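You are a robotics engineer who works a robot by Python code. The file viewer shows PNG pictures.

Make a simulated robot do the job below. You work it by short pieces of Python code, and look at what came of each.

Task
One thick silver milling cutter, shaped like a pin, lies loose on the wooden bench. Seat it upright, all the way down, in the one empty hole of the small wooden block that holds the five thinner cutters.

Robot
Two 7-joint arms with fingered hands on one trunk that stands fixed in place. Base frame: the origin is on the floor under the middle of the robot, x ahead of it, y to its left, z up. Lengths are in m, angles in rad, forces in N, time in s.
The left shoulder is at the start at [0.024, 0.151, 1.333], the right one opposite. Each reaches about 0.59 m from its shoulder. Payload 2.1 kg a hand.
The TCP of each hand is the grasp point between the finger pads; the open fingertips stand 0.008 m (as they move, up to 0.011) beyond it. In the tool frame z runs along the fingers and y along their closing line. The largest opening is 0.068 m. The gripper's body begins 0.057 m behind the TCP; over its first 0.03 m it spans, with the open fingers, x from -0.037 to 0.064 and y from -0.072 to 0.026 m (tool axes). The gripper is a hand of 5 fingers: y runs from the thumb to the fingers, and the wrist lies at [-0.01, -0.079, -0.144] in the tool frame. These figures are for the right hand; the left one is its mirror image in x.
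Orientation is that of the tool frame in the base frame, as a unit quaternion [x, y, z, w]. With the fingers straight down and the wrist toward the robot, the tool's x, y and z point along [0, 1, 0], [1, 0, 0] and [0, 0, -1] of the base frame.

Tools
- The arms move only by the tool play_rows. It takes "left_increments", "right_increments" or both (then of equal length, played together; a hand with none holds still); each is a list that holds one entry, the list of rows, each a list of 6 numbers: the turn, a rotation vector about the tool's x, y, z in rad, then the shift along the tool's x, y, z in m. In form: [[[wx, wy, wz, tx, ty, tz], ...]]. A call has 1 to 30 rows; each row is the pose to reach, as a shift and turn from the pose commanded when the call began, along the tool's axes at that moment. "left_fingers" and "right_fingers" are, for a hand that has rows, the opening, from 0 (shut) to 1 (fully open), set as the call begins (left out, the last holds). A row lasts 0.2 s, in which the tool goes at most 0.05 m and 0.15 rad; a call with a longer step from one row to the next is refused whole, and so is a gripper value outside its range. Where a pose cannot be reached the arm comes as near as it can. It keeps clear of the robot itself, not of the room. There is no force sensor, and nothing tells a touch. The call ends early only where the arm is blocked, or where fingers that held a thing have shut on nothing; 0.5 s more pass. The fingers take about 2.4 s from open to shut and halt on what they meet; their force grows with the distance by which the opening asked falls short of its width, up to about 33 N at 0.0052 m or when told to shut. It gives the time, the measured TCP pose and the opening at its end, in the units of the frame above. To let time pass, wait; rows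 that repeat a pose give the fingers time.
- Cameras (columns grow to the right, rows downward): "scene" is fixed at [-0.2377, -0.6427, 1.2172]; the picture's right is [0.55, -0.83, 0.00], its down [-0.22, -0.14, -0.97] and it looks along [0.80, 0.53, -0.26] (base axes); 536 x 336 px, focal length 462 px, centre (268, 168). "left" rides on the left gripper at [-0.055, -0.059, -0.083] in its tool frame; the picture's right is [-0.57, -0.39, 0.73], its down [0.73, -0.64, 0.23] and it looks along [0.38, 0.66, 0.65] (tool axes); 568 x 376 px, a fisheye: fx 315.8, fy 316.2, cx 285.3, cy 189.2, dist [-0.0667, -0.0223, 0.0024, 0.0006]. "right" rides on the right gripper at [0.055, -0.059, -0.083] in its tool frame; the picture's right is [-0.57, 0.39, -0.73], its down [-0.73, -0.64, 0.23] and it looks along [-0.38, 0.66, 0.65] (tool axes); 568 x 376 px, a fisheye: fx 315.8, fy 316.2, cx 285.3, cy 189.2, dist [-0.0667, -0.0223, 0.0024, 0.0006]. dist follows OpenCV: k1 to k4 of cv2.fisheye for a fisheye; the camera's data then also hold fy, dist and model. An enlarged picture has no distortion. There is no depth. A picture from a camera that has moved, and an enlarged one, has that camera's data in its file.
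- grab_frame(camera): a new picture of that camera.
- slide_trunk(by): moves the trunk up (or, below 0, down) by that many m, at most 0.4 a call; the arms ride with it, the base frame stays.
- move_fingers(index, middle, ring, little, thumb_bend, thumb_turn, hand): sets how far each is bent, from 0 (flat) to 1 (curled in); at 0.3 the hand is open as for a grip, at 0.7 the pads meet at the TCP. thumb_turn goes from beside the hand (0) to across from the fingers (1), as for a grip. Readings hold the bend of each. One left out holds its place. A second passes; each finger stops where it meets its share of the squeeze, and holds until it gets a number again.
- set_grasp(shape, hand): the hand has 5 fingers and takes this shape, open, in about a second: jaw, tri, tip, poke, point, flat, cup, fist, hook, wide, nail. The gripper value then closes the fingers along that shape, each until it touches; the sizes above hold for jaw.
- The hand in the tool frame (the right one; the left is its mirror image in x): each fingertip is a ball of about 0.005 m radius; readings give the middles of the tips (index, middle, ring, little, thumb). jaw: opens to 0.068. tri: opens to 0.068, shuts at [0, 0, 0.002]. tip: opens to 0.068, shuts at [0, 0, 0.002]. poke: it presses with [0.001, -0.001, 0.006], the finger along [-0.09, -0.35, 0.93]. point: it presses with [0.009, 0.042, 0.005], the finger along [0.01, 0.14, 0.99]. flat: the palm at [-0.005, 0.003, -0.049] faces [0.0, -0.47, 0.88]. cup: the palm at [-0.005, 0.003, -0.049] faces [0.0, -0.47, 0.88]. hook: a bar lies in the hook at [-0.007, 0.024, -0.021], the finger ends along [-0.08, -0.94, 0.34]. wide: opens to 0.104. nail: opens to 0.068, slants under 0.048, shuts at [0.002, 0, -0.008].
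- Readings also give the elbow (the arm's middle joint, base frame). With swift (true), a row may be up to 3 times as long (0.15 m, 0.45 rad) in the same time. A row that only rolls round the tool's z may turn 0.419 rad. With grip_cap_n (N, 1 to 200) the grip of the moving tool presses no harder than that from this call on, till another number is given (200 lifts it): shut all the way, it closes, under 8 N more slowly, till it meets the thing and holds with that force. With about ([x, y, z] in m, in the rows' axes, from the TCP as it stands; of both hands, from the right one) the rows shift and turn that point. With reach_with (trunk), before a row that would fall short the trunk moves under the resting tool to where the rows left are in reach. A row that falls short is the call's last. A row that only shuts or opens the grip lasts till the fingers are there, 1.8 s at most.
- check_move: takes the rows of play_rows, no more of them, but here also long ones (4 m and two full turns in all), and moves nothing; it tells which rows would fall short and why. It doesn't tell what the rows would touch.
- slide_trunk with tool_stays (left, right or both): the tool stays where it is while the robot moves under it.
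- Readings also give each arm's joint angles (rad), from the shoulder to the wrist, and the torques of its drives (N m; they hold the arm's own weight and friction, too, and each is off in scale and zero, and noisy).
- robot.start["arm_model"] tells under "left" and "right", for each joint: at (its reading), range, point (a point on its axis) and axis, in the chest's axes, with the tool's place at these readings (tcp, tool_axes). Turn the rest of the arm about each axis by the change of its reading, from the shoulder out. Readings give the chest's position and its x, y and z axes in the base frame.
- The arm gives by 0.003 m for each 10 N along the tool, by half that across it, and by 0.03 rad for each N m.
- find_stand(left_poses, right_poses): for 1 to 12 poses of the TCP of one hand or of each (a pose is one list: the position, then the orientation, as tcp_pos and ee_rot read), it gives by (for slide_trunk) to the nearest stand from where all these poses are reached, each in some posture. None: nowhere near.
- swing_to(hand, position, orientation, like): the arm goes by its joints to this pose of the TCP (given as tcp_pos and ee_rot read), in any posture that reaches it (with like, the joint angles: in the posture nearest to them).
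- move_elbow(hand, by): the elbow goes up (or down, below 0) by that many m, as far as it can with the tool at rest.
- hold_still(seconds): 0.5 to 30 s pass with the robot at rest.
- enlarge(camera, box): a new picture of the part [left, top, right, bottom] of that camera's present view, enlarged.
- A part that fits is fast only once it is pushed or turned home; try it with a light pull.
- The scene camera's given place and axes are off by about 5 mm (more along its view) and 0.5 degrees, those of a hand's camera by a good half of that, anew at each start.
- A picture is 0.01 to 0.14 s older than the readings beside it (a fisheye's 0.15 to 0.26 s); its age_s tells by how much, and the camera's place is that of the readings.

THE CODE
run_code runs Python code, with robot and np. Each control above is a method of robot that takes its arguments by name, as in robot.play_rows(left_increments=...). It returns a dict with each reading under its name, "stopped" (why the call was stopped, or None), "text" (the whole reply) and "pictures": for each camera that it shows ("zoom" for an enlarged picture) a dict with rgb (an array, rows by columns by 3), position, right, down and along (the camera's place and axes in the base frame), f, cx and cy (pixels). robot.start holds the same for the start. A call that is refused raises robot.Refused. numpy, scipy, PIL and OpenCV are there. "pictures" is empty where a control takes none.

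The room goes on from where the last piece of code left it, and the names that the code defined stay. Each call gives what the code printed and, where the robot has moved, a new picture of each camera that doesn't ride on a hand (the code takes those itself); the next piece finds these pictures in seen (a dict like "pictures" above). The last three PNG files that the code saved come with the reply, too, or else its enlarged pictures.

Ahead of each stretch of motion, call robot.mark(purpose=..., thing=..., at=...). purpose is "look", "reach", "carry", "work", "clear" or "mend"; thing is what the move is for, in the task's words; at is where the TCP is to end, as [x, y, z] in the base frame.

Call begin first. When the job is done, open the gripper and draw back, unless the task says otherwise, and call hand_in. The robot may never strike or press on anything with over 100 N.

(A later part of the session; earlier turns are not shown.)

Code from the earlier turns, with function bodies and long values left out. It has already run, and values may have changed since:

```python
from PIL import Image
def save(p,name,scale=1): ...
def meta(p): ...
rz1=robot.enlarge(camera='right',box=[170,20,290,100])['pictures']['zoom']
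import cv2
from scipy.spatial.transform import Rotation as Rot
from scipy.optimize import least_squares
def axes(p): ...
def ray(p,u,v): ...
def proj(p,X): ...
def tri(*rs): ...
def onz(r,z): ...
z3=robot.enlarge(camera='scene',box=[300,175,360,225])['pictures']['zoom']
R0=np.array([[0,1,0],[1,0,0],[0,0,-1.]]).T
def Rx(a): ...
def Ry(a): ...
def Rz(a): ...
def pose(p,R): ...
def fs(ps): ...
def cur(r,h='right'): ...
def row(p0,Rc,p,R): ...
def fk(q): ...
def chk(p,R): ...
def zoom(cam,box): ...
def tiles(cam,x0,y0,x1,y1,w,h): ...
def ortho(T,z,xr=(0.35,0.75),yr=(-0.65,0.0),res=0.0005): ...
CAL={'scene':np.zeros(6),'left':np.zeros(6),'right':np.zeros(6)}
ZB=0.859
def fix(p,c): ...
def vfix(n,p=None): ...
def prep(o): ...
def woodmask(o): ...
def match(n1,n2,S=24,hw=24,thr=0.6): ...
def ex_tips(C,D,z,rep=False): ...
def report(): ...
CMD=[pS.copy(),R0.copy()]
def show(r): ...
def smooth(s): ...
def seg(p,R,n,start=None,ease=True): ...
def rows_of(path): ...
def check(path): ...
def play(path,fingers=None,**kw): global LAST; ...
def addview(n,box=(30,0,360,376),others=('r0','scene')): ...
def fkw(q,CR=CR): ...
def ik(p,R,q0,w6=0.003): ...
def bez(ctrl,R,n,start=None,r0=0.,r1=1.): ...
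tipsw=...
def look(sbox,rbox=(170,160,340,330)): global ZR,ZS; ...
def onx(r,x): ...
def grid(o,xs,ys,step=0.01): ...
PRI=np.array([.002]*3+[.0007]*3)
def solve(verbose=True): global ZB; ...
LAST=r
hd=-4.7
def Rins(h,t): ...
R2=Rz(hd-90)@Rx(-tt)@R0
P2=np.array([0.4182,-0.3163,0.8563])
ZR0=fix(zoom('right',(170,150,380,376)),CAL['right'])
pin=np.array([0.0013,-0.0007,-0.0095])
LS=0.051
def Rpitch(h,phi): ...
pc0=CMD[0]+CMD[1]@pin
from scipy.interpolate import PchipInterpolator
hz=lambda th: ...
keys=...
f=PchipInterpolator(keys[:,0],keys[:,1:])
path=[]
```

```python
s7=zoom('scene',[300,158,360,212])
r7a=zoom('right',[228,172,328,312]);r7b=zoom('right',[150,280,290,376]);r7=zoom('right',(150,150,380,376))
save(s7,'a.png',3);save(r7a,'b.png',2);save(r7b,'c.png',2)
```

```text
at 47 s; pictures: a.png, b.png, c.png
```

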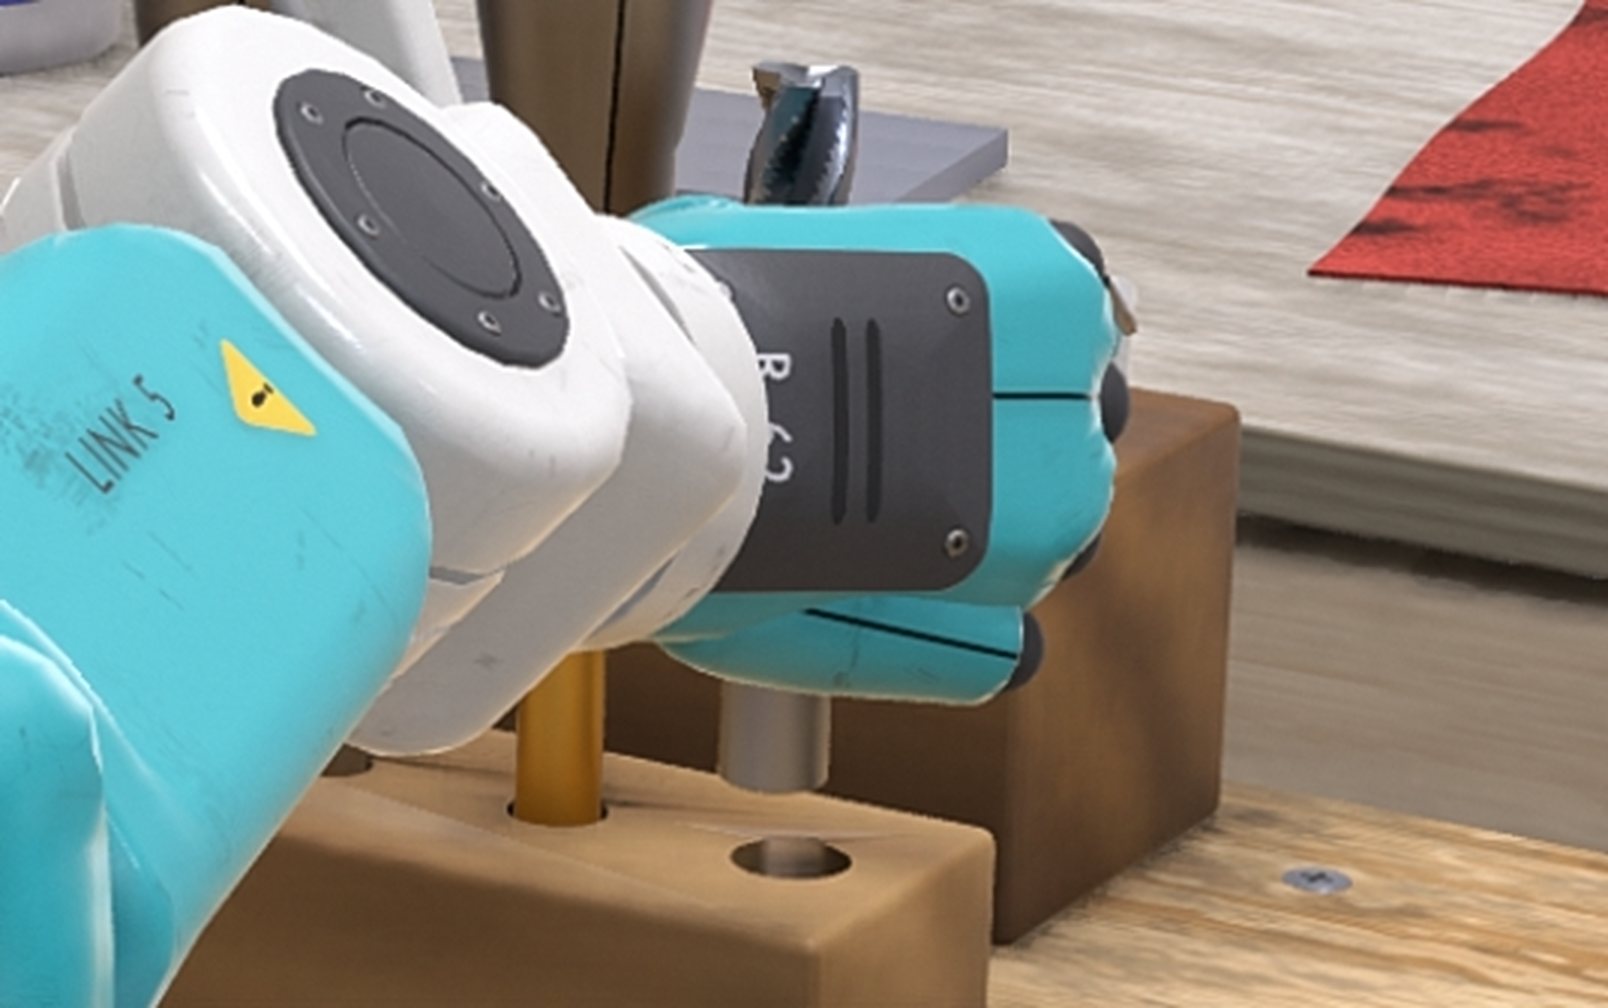

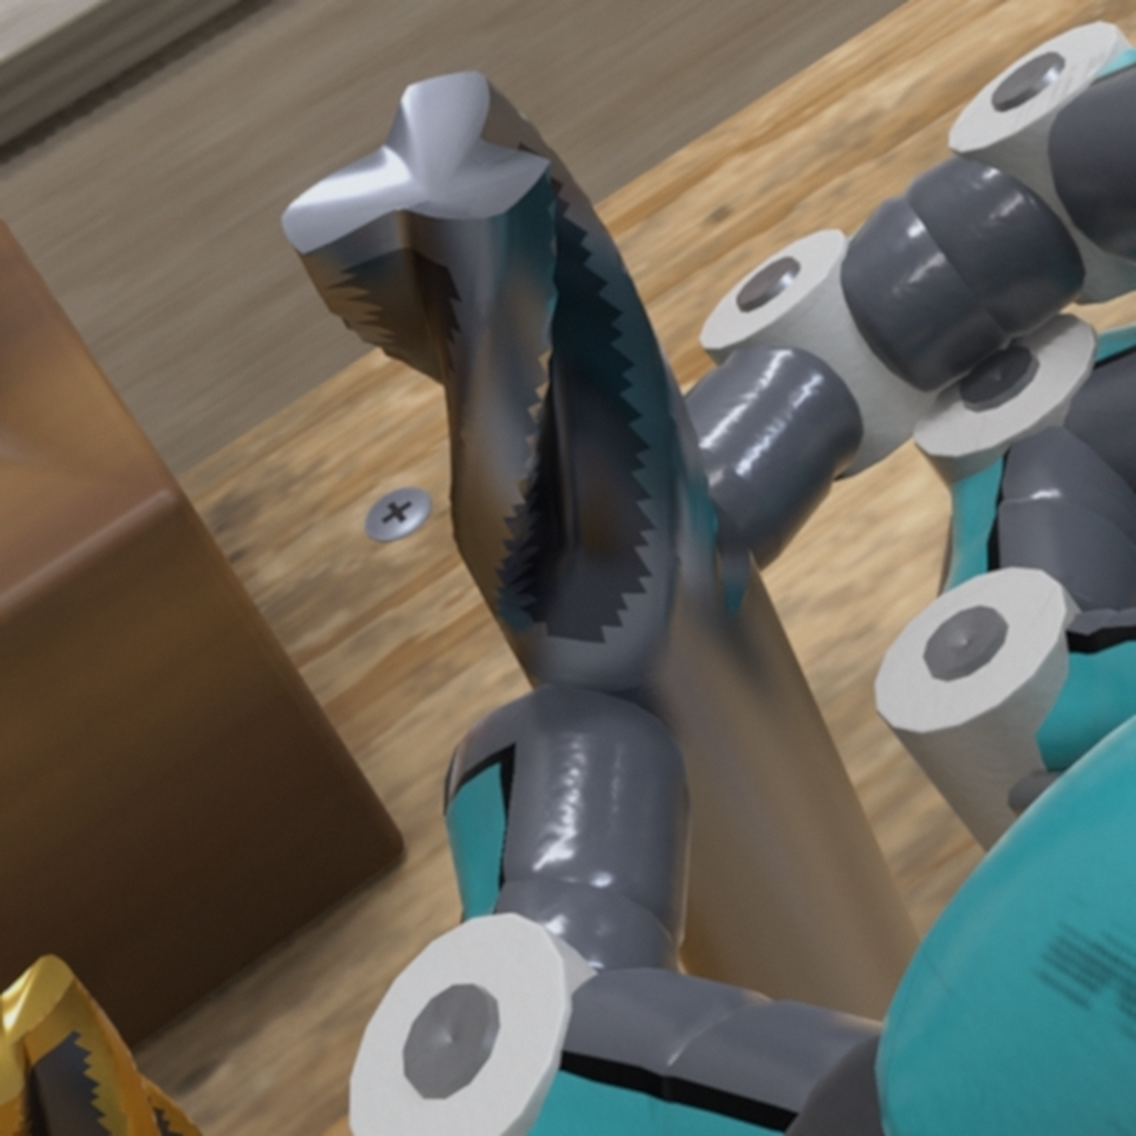

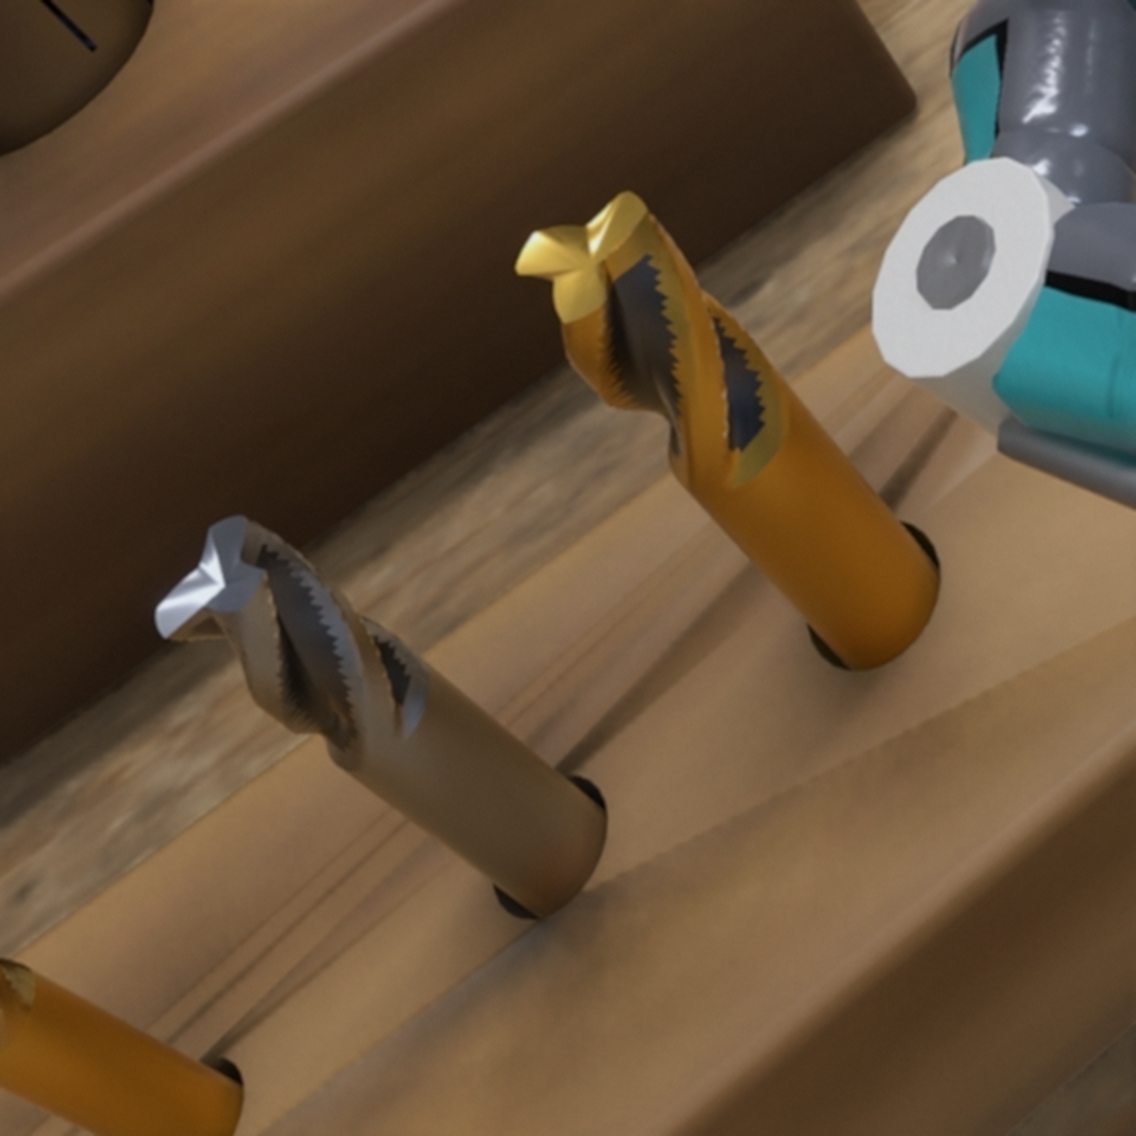

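```python
Z3=vfix('scene',z3);RZ1=vfix('r0',rz1)
LMobs={'gt':((706,455),(370,55)),'st':((574,298),(203,55)),'gh':((537,607),(359,356)),'sh':((426,453),(196,321)),'bh':((868,374),(641,79)),'sc':((858,685),(905,405)),'H':((642,753),(526,389))}
LM={}
for k,(a,b) in LMobs.items():
    X,e=tri(ray(RZ1,a[0]/2,a[1]/2),ray(Z3,b[0]/2,b[1]/2));LM[k]=X;print(k,X,e)
HOLE=LM['H']
def perp(r,X):
    o,d=r;return (X-o)-d*((X-o)@d)
def locate(obs):
    def f(x):
        return np.concatenate([perp(ray(fix(p,CAL['right']+x),u/2,v/2),LM[k])/0.0002 for k,p,u,v in obs]+[x/PRI])
    s=least_squares(f,np.zeros(6),x_scale=0.001);M=axes(obs[0][1])
    print('cam true-read mrad',M@s.x[:3]*1000,'mm',M@s.x[3:]*1000,'res mm',np.linalg.norm(s.fun[:-6].reshape(-1,3),axis=1)*0.2)
    return CAL['right']+s.x
c7=locate([('gt',r7b,590,259),('st',r7b,220,583),('gh',r7b,874,596),('sh',r7b,551,847),('bh',r7,286,356),('sc',r7a,397,513)])
def fitcut(tops,bots,edges,L=0.081,sl=0.0007):
    def f(x):
        T,B=x[:3],x[3:6];a=(T-B)/np.linalg.norm(T-B);r=[perp(q,T)/0.00015 for q in tops]+[perp(q,B)/0.00015 for q in bots]
        for o,d in edges:
            n=np.cross(d,a);n/=np.linalg.norm(n);r.append([(abs((T-o)@n)-x[6])/0.0001])
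        r.append([(np.linalg.norm(T-B)-L)/sl,(x[6]-0.006)/0.0002]);return np.concatenate(r)
    pc=CMD[0]+CMD[1]@pin
    s=least_squares(f,np.r_[pc+[0,0,0.03],pc-[0,0,0.051],0.006],x_scale=0.001);T,B=s.x[:3],s.x[3:6]
    a=(T-B)/np.linalg.norm(T-B)
    print('T',T,'B',B,'L',np.linalg.norm(T-B),'r',s.x[6],'lean deg',np.degrees(a[:2]),'B-hole mm',(B-HOLE)*1000,'\n res',s.fun.round(1),'sd',np.sqrt(np.diag(np.linalg.inv(s.jac.T@s.jac)))*1000)
    return T,B
S7=vfix('scene',s7);R7=fix(r7a,c7)
print('hole px',proj(S7,HOLE)*3)
T_,B_=fitcut([ray(S7,806/3,72/3),ray(R7,428/2,178/2)],[ray(S7,774/3,777.5/3)],[ray(R7,u/2,v/2) for u,v in [(765,575),(840,760),(918,943),(460,550),(530,683)]])
pL,RL=cur(LAST);print(RL.T@(T_-pL),RL.T@(B_-pL))
def drawcyl(p,T,B,name,sc,r=0.006,extra=()):
    im=cv2.resize(np.asarray(p['rgb']),None,fx=sc,fy=sc,interpolation=cv2.INTER_CUBIC).copy()
    a=(T-B)/np.linalg.norm(T-B);e1=np.cross(a,B-p['position']);e1/=np.linalg.norm(e1);e2=np.cross(a,e1)
    pts=[C+r*(np.cos(t)*e1+np.sin(t)*e2) for C in (T,B) for t in np.linspace(0,6.283,40)]+[B+(T-B)*s+sg*r*e1 for s in np.linspace(0,1,50) for sg in (1,-1)]
    for X in pts:
        u=proj(p,X)*sc;cv2.circle(im,(int(u[0]),int(u[1])),1,(0,255,0),-1)
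    for t in np.linspace(0,6.283,40):
        u=proj(p,HOLE+0.0068*np.array([np.cos(t),np.sin(t),0]))*sc;cv2.circle(im,(int(u[0]),int(u[1])),1,(255,0,0),-1)
    Image.fromarray(im).save(name)
drawcyl(S7,T_,B_,'a.png',3);drawcyl(R7,T_,B_,'b.png',2)
```

```text
gt [ 0.6077 -0.2052  0.945 ] [0.0004, 0.0004]
st [ 0.6088 -0.1746  0.9398] [0.0002, 0.0002]
gh [ 0.6093 -0.2047  0.8945] [0.0001, 0.0001]
sh [ 0.6091 -0.1747  0.8947] [0.0, 0.0]
bh [ 0.7138 -0.2035  0.9156] [0.0, 0.0]
sc [ 0.7285 -0.2495  0.8609] [0.0001, 0.0001]
H [ 0.6087 -0.2347  0.895 ] [0.0, 0.0]
cam true-read mrad [ 2.5024  1.7982 -1.0015] mm [-0.6574  1.1478  0.4431] res mm [0.2904 0.3434 0.1891 0.0905 0.3262 0.4178]
hole px [790.2398 857.1708]
T [ 0.5853 -0.2437  0.9928] B [ 0.5873 -0.2427  0.912 ] L 0.0809206916428822 r 0.006014577728471324 lean deg [-1.3932 -0.7485] B-hole mm [-21.4194  -7.9439  16.9864] 
 res [-0.9  0.9 -1.6  0.7 -1.6  1.6  0.  -0.  -0.   0.9 -0.5 -0.1 -0.1 -0.1 -0.1  0.1] sd [0.254  0.0898 0.1509 0.319  0.1237 0.1828 0.056 ]
[ 0.0299 -0.0011 -0.0199] [-0.0469 -0.0006  0.0057]
at 47 s; pictures: a.png, b.png
```

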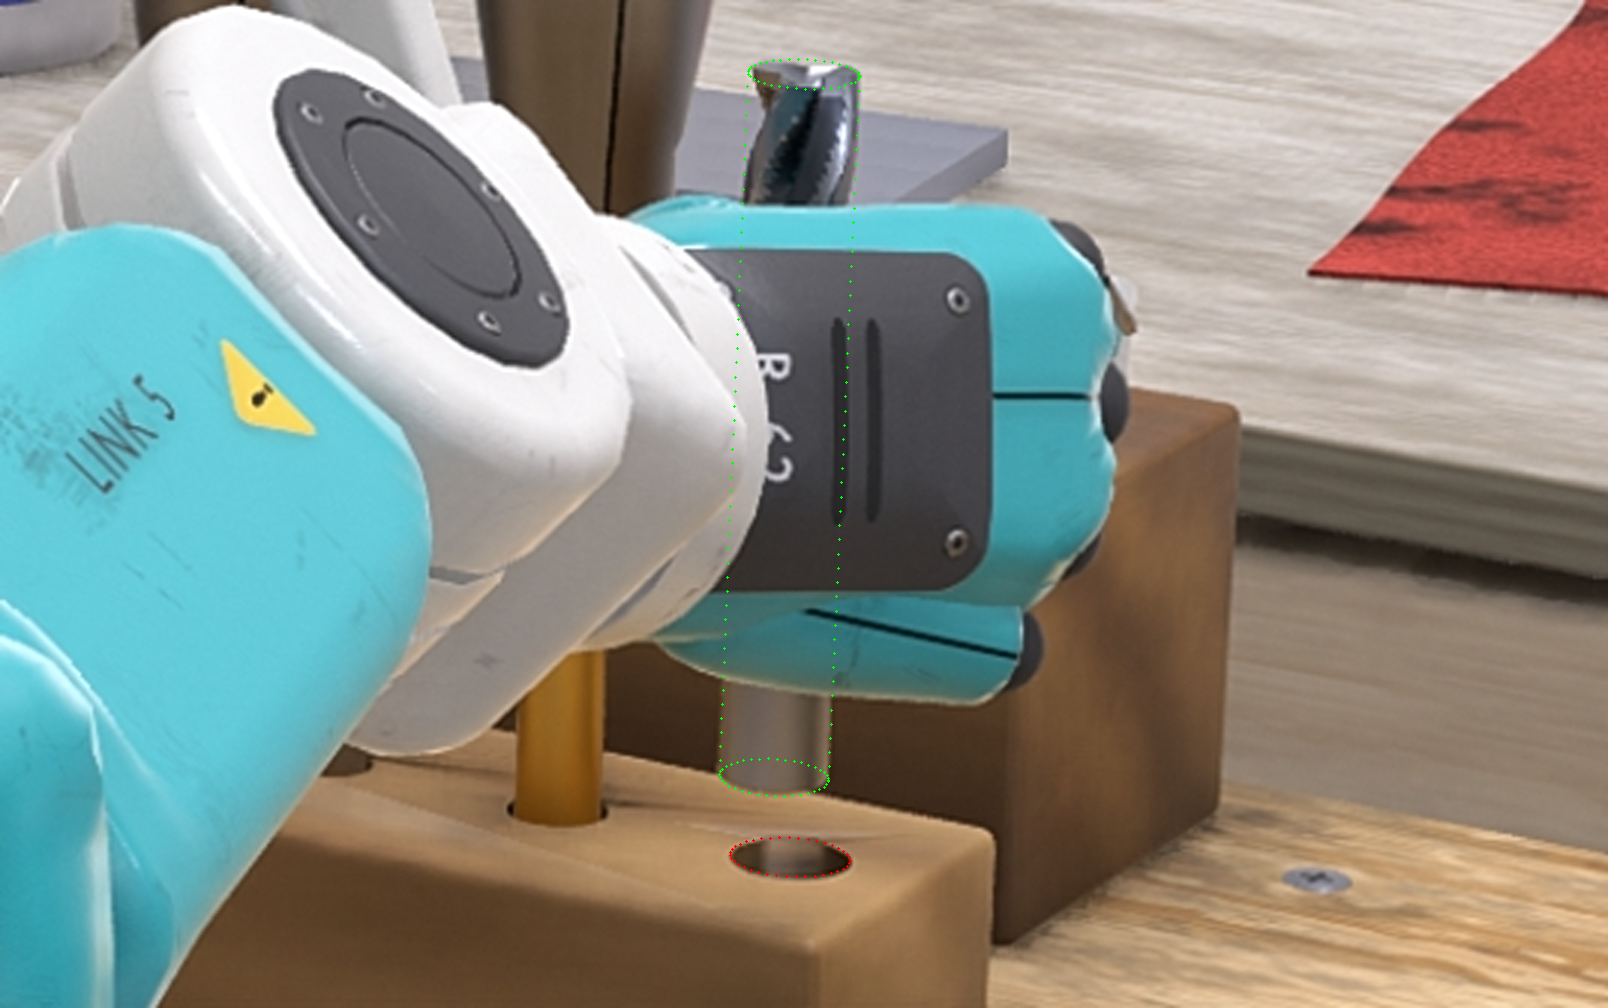

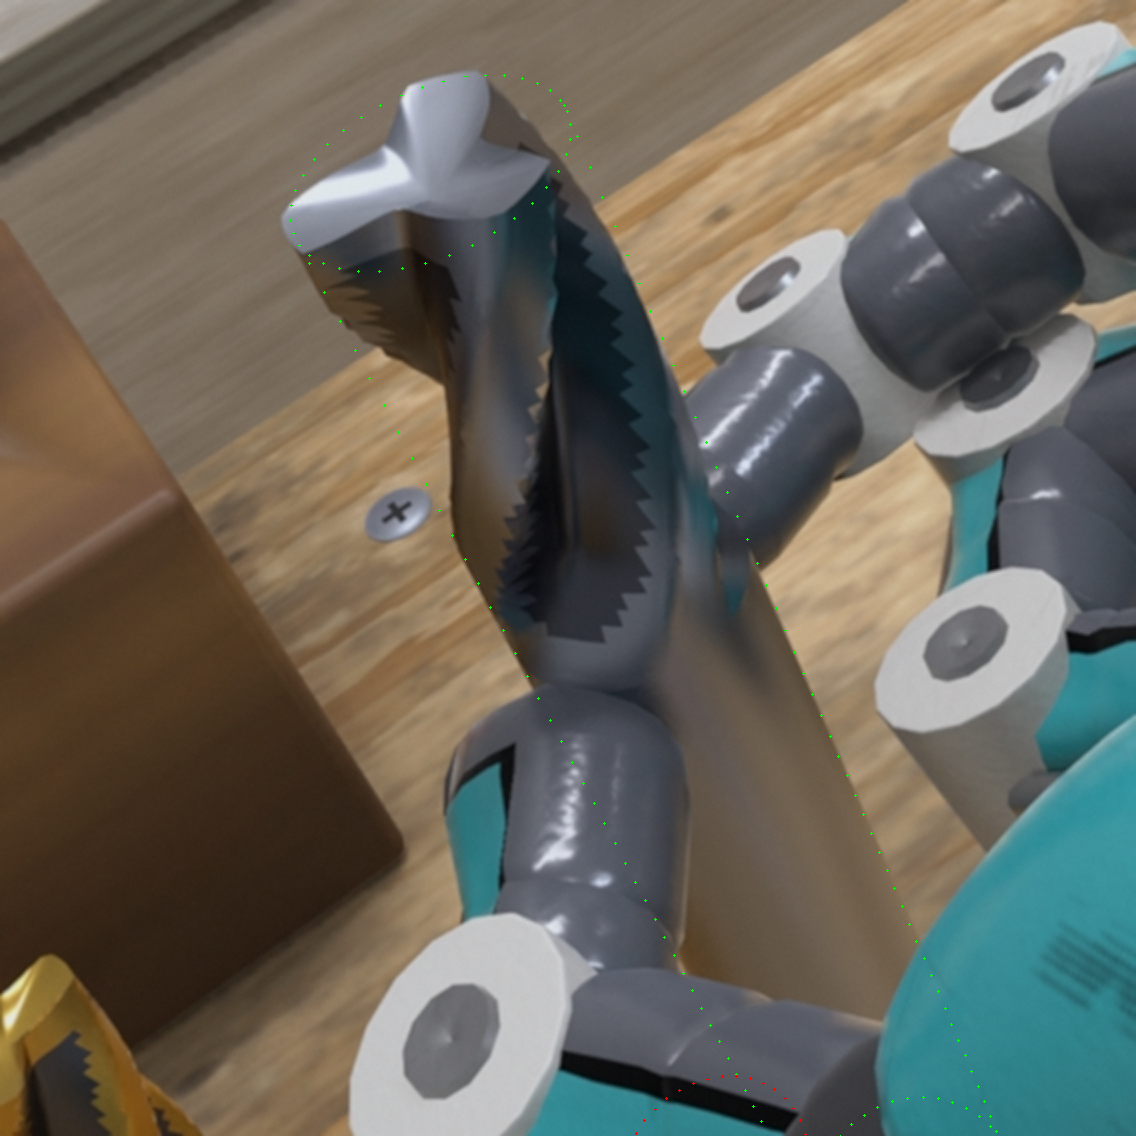

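```python
HOLE=np.array([0.6090,-0.2347,0.8948])
def target(T,B,Bnew,k=1.0):
    a=(T-B)/np.linalg.norm(T-B);dR=Rot.from_rotvec(k*np.cross(a,[0,0,1.])).as_matrix()
    return Bnew+dR@(CMD[0]-B),dR@CMD[1]
pt,Rt=target(T_,B_,HOLE+[0,0,0.0025])
path=bez([pt+[0,0,0.013],pt],Rt,6)
if check(path+[(pt+[0,0,-0.03],Rt)]):
    robot.mark(purpose='carry',thing='thick silver milling cutter',at=(pt+[0,0,-0.028]).tolist())
    play(path)
    s8=zoom('scene',[300,158,360,212])
    r8a=zoom('right',[228,172,328,312]);r8b=zoom('right',[150,280,290,376]);r8=zoom('right',(150,150,380,376))
    save(s8,'a.png',3);save(r8,'b.png',2);save(r8a,'c.png',2)
```

```text
every row is in reach
right fingertips at the last pose, as now bent (base frame): [[0.617, -0.241, 0.918], [0.587, -0.25, 0.921], [0.579, -0.254, 0.911], [0.575, -0.257, 0.905], [0.606, -0.227, 0.917]]
stopped None t 48.4 tcp [ 0.6199 -0.2305  0.9431] dp mm [ 1.6002 -0.1477 -0.9595] drot deg [0.1518 0.1551 0.1542] w 0.0087
 q [1.752, 0.559, -1.653, 0.67, 1.073, -0.276, 1.963] tau [7.56, 0.05, 1.89, 0.43, -0.14, 0.28, 0.08] elbow [0.2564, -0.2456, 0.9843]
 tips [[0.0021, 0.0082, -0.0079], [-0.005, -0.0024, -0.0366], [-0.0166, -0.0037, -0.0421], [-0.024, -0.0042, -0.0455], [-0.0004, -0.0105, -0.0073]] bend [0.74, 0.99, 1.0, 1.0, 0.51, 1.0] chest [0.0389, -0.0013, 0.9838]
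at 48 s; pictures: scene, a.png, b.png, c.png
```

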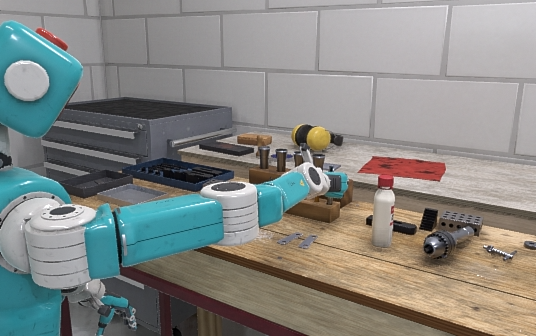

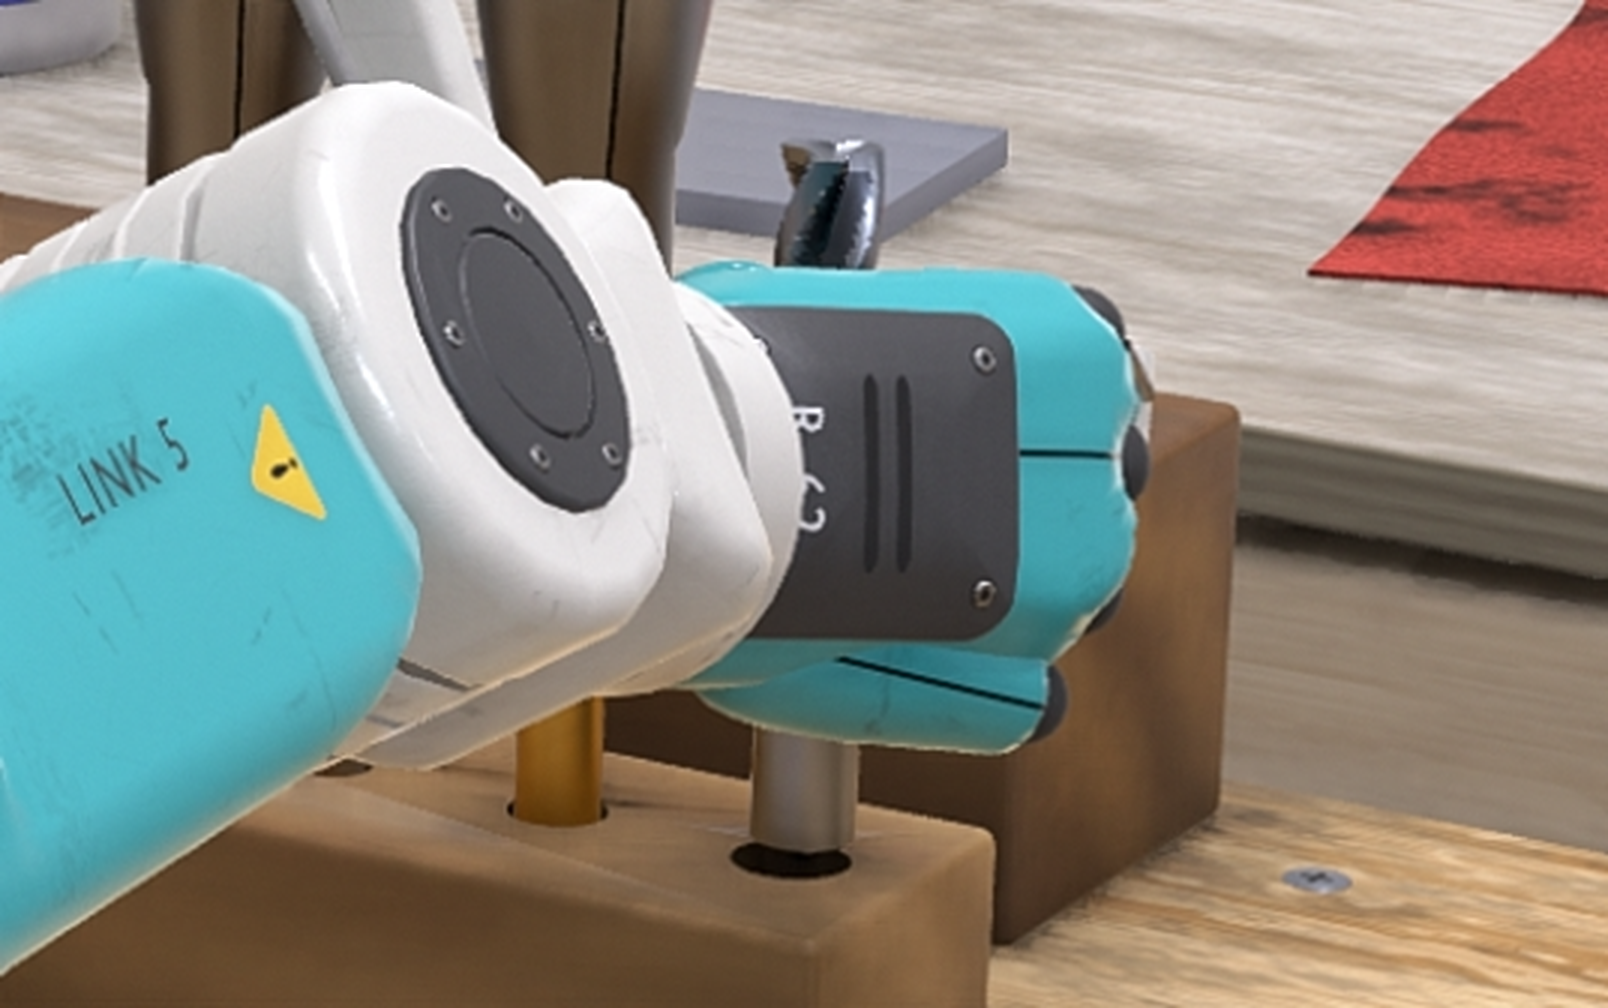

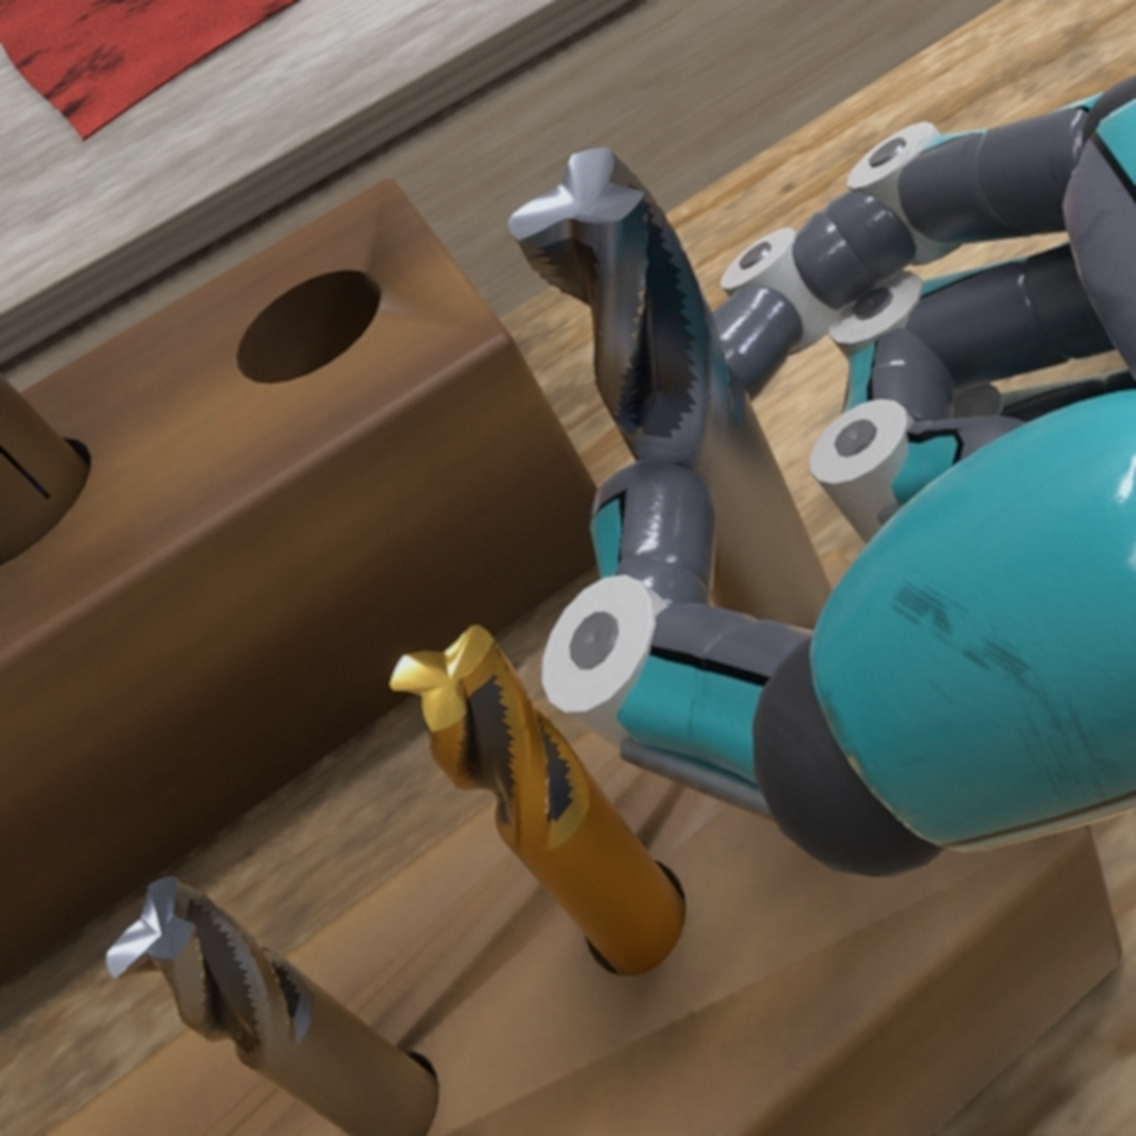

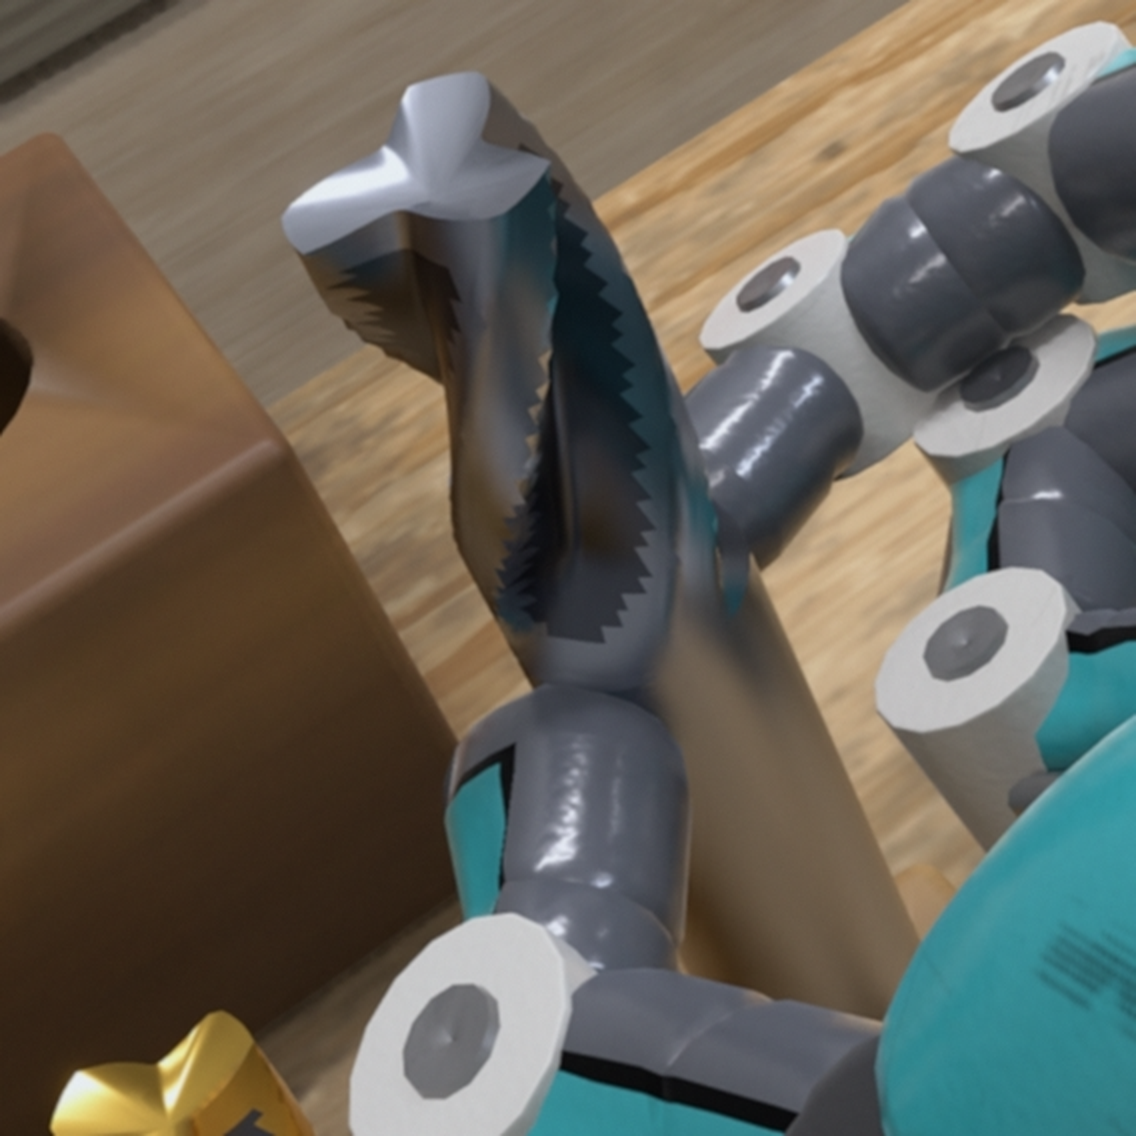

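```python
Tc=axes(R7).T@(T_-R7['position']);Bc=axes(R7).T@(B_-R7['position'])
c8=locate([('gt',r8,447,676),('st',r8,157,937),('gh',r8,635,918),('bh',r8,309,327)])
R8=fix(r8a,c8);S8=vfix('scene',s8)
T8=R8['position']+axes(R8)@Tc;B8=R8['position']+axes(R8)@Bc
print('by hand cam',(T8-HOLE)*1000,(B8-HOLE)*1000,proj(S8,T8)*3,proj(S8,B8)*3)
T8,B8=fitcut([ray(S8,833/3,148/3),ray(R8,428/2,178/2)],[ray(S8,802.5/3,837.5/3)],[ray(R8,u/2,v/2) for u,v in [(765,575),(840,760),(918,943),(460,550),(530,683)]],L=0.0809,sl=0.0003)
for nm,c,obs in (('7',c7,[(r7b,874,596),(r7b,551,847)]),('8',c8,[(r8,635,918)])):
    for p,u,v in obs: print(nm,onz(ray(fix(p,c),u/2,v/2),HOLE[2]))
sz=vfix('scene',zoom('scene',[315,194,345,212]))
im=Image.fromarray(np.asarray(sz['rgb']));print(sz['f'],im.size);drawcyl(sz,T8,B8,'a.png',3)
```

```text
cam true-read mrad [1.1582 0.2108 0.0275] mm [ 0.0922  0.6833 -0.957 ] res mm [0.6382 0.448  0.2826 0.1193]
by hand cam [ 2.709   0.0315 83.1135] [2.986  0.0889 2.1933] [831.427  146.2416] [802.8288 832.4137]
T [ 0.612  -0.2347  0.9775] B [ 0.6119 -0.2346  0.8965] L 0.08105216930588814 r 0.006008997967293715 lean deg [ 0.0859 -0.0171] B-hole mm [2.8544 0.0529 1.6684] 
 res [-0.4  0.3 -0.9  0.2 -1.1  0.6  0.   0.1  0.3  1.1 -0.5 -0.4 -0.2 -0.   0.5  0. ] sd [0.2408 0.0889 0.1406 0.3088 0.1223 0.1631 0.0556]
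7 [ 0.6089 -0.2047  0.8948]
7 [ 0.6089 -0.1748  0.8948]
8 [ 0.6088 -0.2047  0.8948]
7385.2 (536, 336)
at 48 s; pictures: a.png
```

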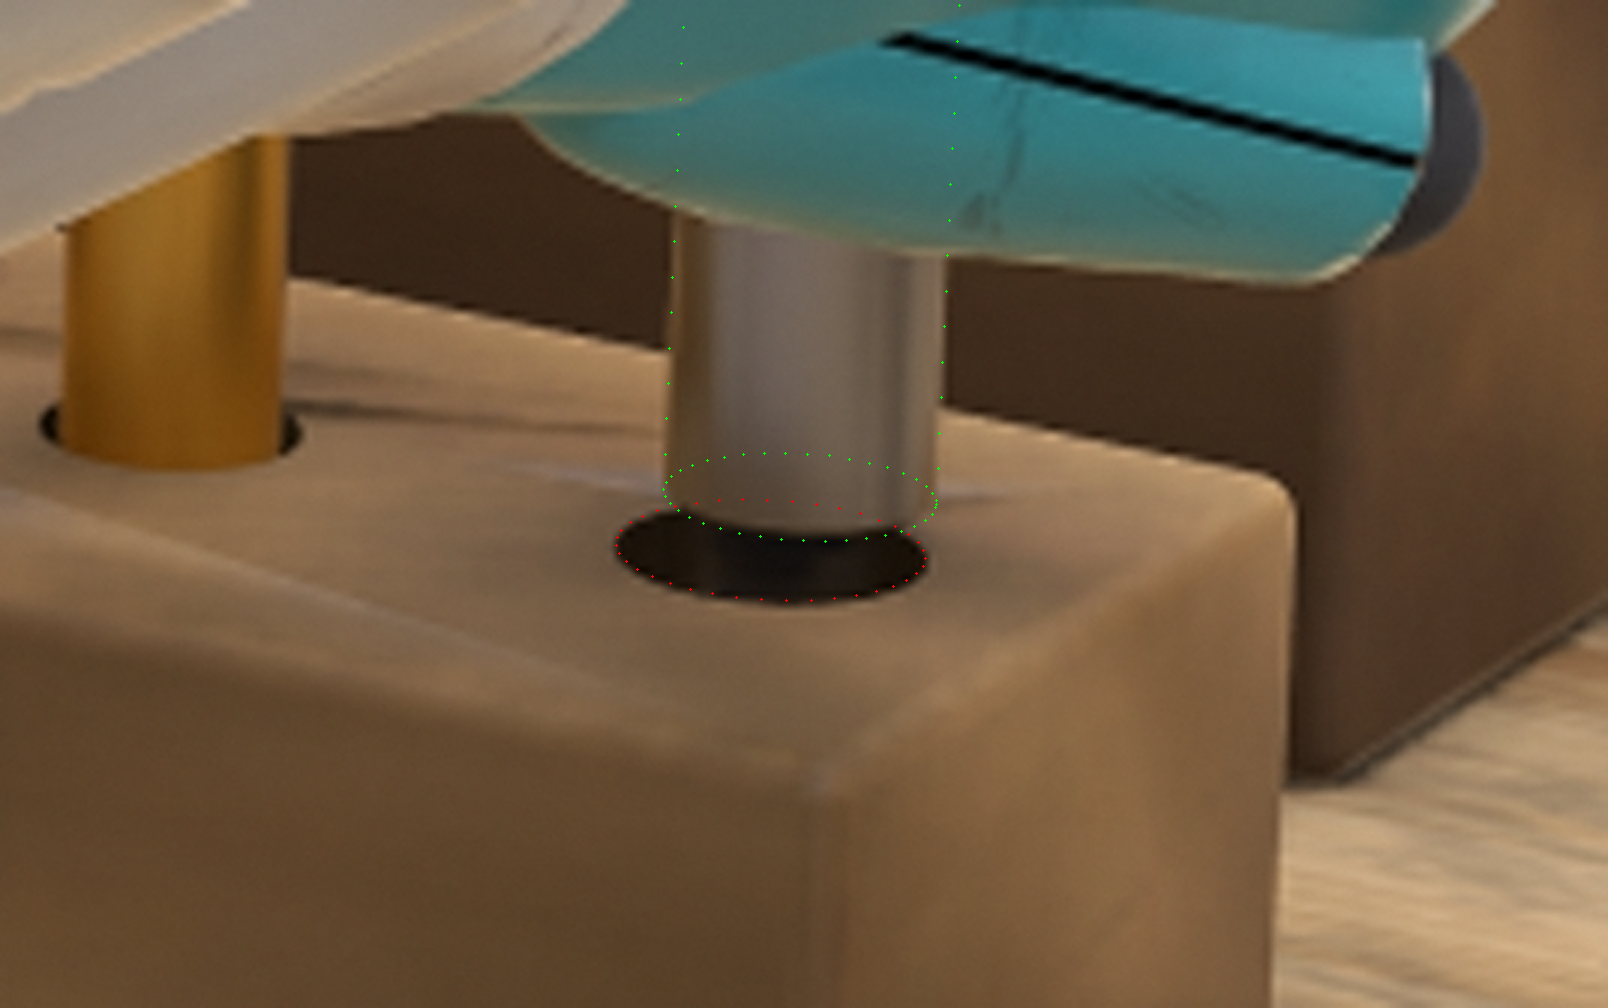

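```python
play(seg(CMD[0]+[-0.0028,0,-0.0003],CMD[1],2))
def track(pa,uv,pb,guess=None,hw=22,S=40):
    a=cv2.resize(np.asarray(pa['rgb']),None,fx=2,fy=2,interpolation=cv2.INTER_CUBIC);b=cv2.resize(np.asarray(pb['rgb']),None,fx=2,fy=2,interpolation=cv2.INTER_CUBIC)
    u,v=uv;gu,gv=[int(x) for x in (guess if guess is not None else uv)]
    r=cv2.matchTemplate(b[gv-hw-S:gv+hw+S,gu-hw-S:gu+hw+S],a[v-hw:v+hw,u-hw:u+hw],cv2.TM_CCOEFF_NORMED)
    i,j=np.unravel_index(r.argmax(),r.shape);return gu+j-S,gv+i-S,float(r.max())
def measure():
    global rN,sN,TN,BN,cN
    rN=zoom('right',(150,150,380,376));obs=[]
    for k,uv,hw in [('gt',(447,676),45),('st',(157,937),45),('gh',(635,918),65),('bh',(309,327),80)]:
        u,v,q=track(r8,uv,rN,2*proj(fix(rN,c8),LM[k]),hw);obs.append((k,rN,u,v));print(k,u,v,round(q,2),end='; ')
    print('cutter tip px',track(r8,(580,205),rN,hw=60))
    cN=locate(obs);R=fix(rN,cN);TN=R['position']+axes(R)@Tc;BN=R['position']+axes(R)@Bc
    print('T,B - hole mm',(TN-HOLE)*1000,(BN-HOLE)*1000)
    sN=vfix('scene',zoom('scene',[315,194,345,212]));drawcyl(sN,TN,BN,'a.png',3);drawcyl(R,TN,BN,'b.png',2)
measure()
```

```text
stopped None t 50.0 tcp [ 0.6152 -0.2307  0.9422] dp mm [-0.2998 -0.3477 -1.5595] drot deg [0.1518 0.1551 0.1542] w 0.0087
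 q [1.745, 0.602, -1.628, 0.757, 0.941, -0.307, 2.079] tau [7.67, 0.15, 2.27, 0.31, -0.12, 0.24, 0.06] elbow [0.2463, -0.2533, 0.9841]
 tips [[0.0021, 0.0082, -0.0079], [-0.005, -0.0024, -0.0366], [-0.0166, -0.0037, -0.0421], [-0.024, -0.0042, -0.0455], [-0.0004, -0.0105, -0.0073]] bend [0.74, 0.99, 1.0, 1.0, 0.51, 1.0] chest [0.0389, -0.0014, 0.9839]
gt 432 640 0.99; st 150 891 0.98; gh 618 882 0.98; bh 303 312 0.99; cutter tip px (np.int64(580), np.int64(205), 0.9986876845359802)
cam true-read mrad [ 1.0105 -0.2327 -0.4813] mm [ 0.2212  0.4827 -0.1354] res mm [0.539  0.4908 0.1829 0.0722]
T,B - hole mm [-1.3093  0.1533 82.6055] [-1.1498  0.3062  1.6851]
at 50 s; pictures: scene, a.png, b.png
```

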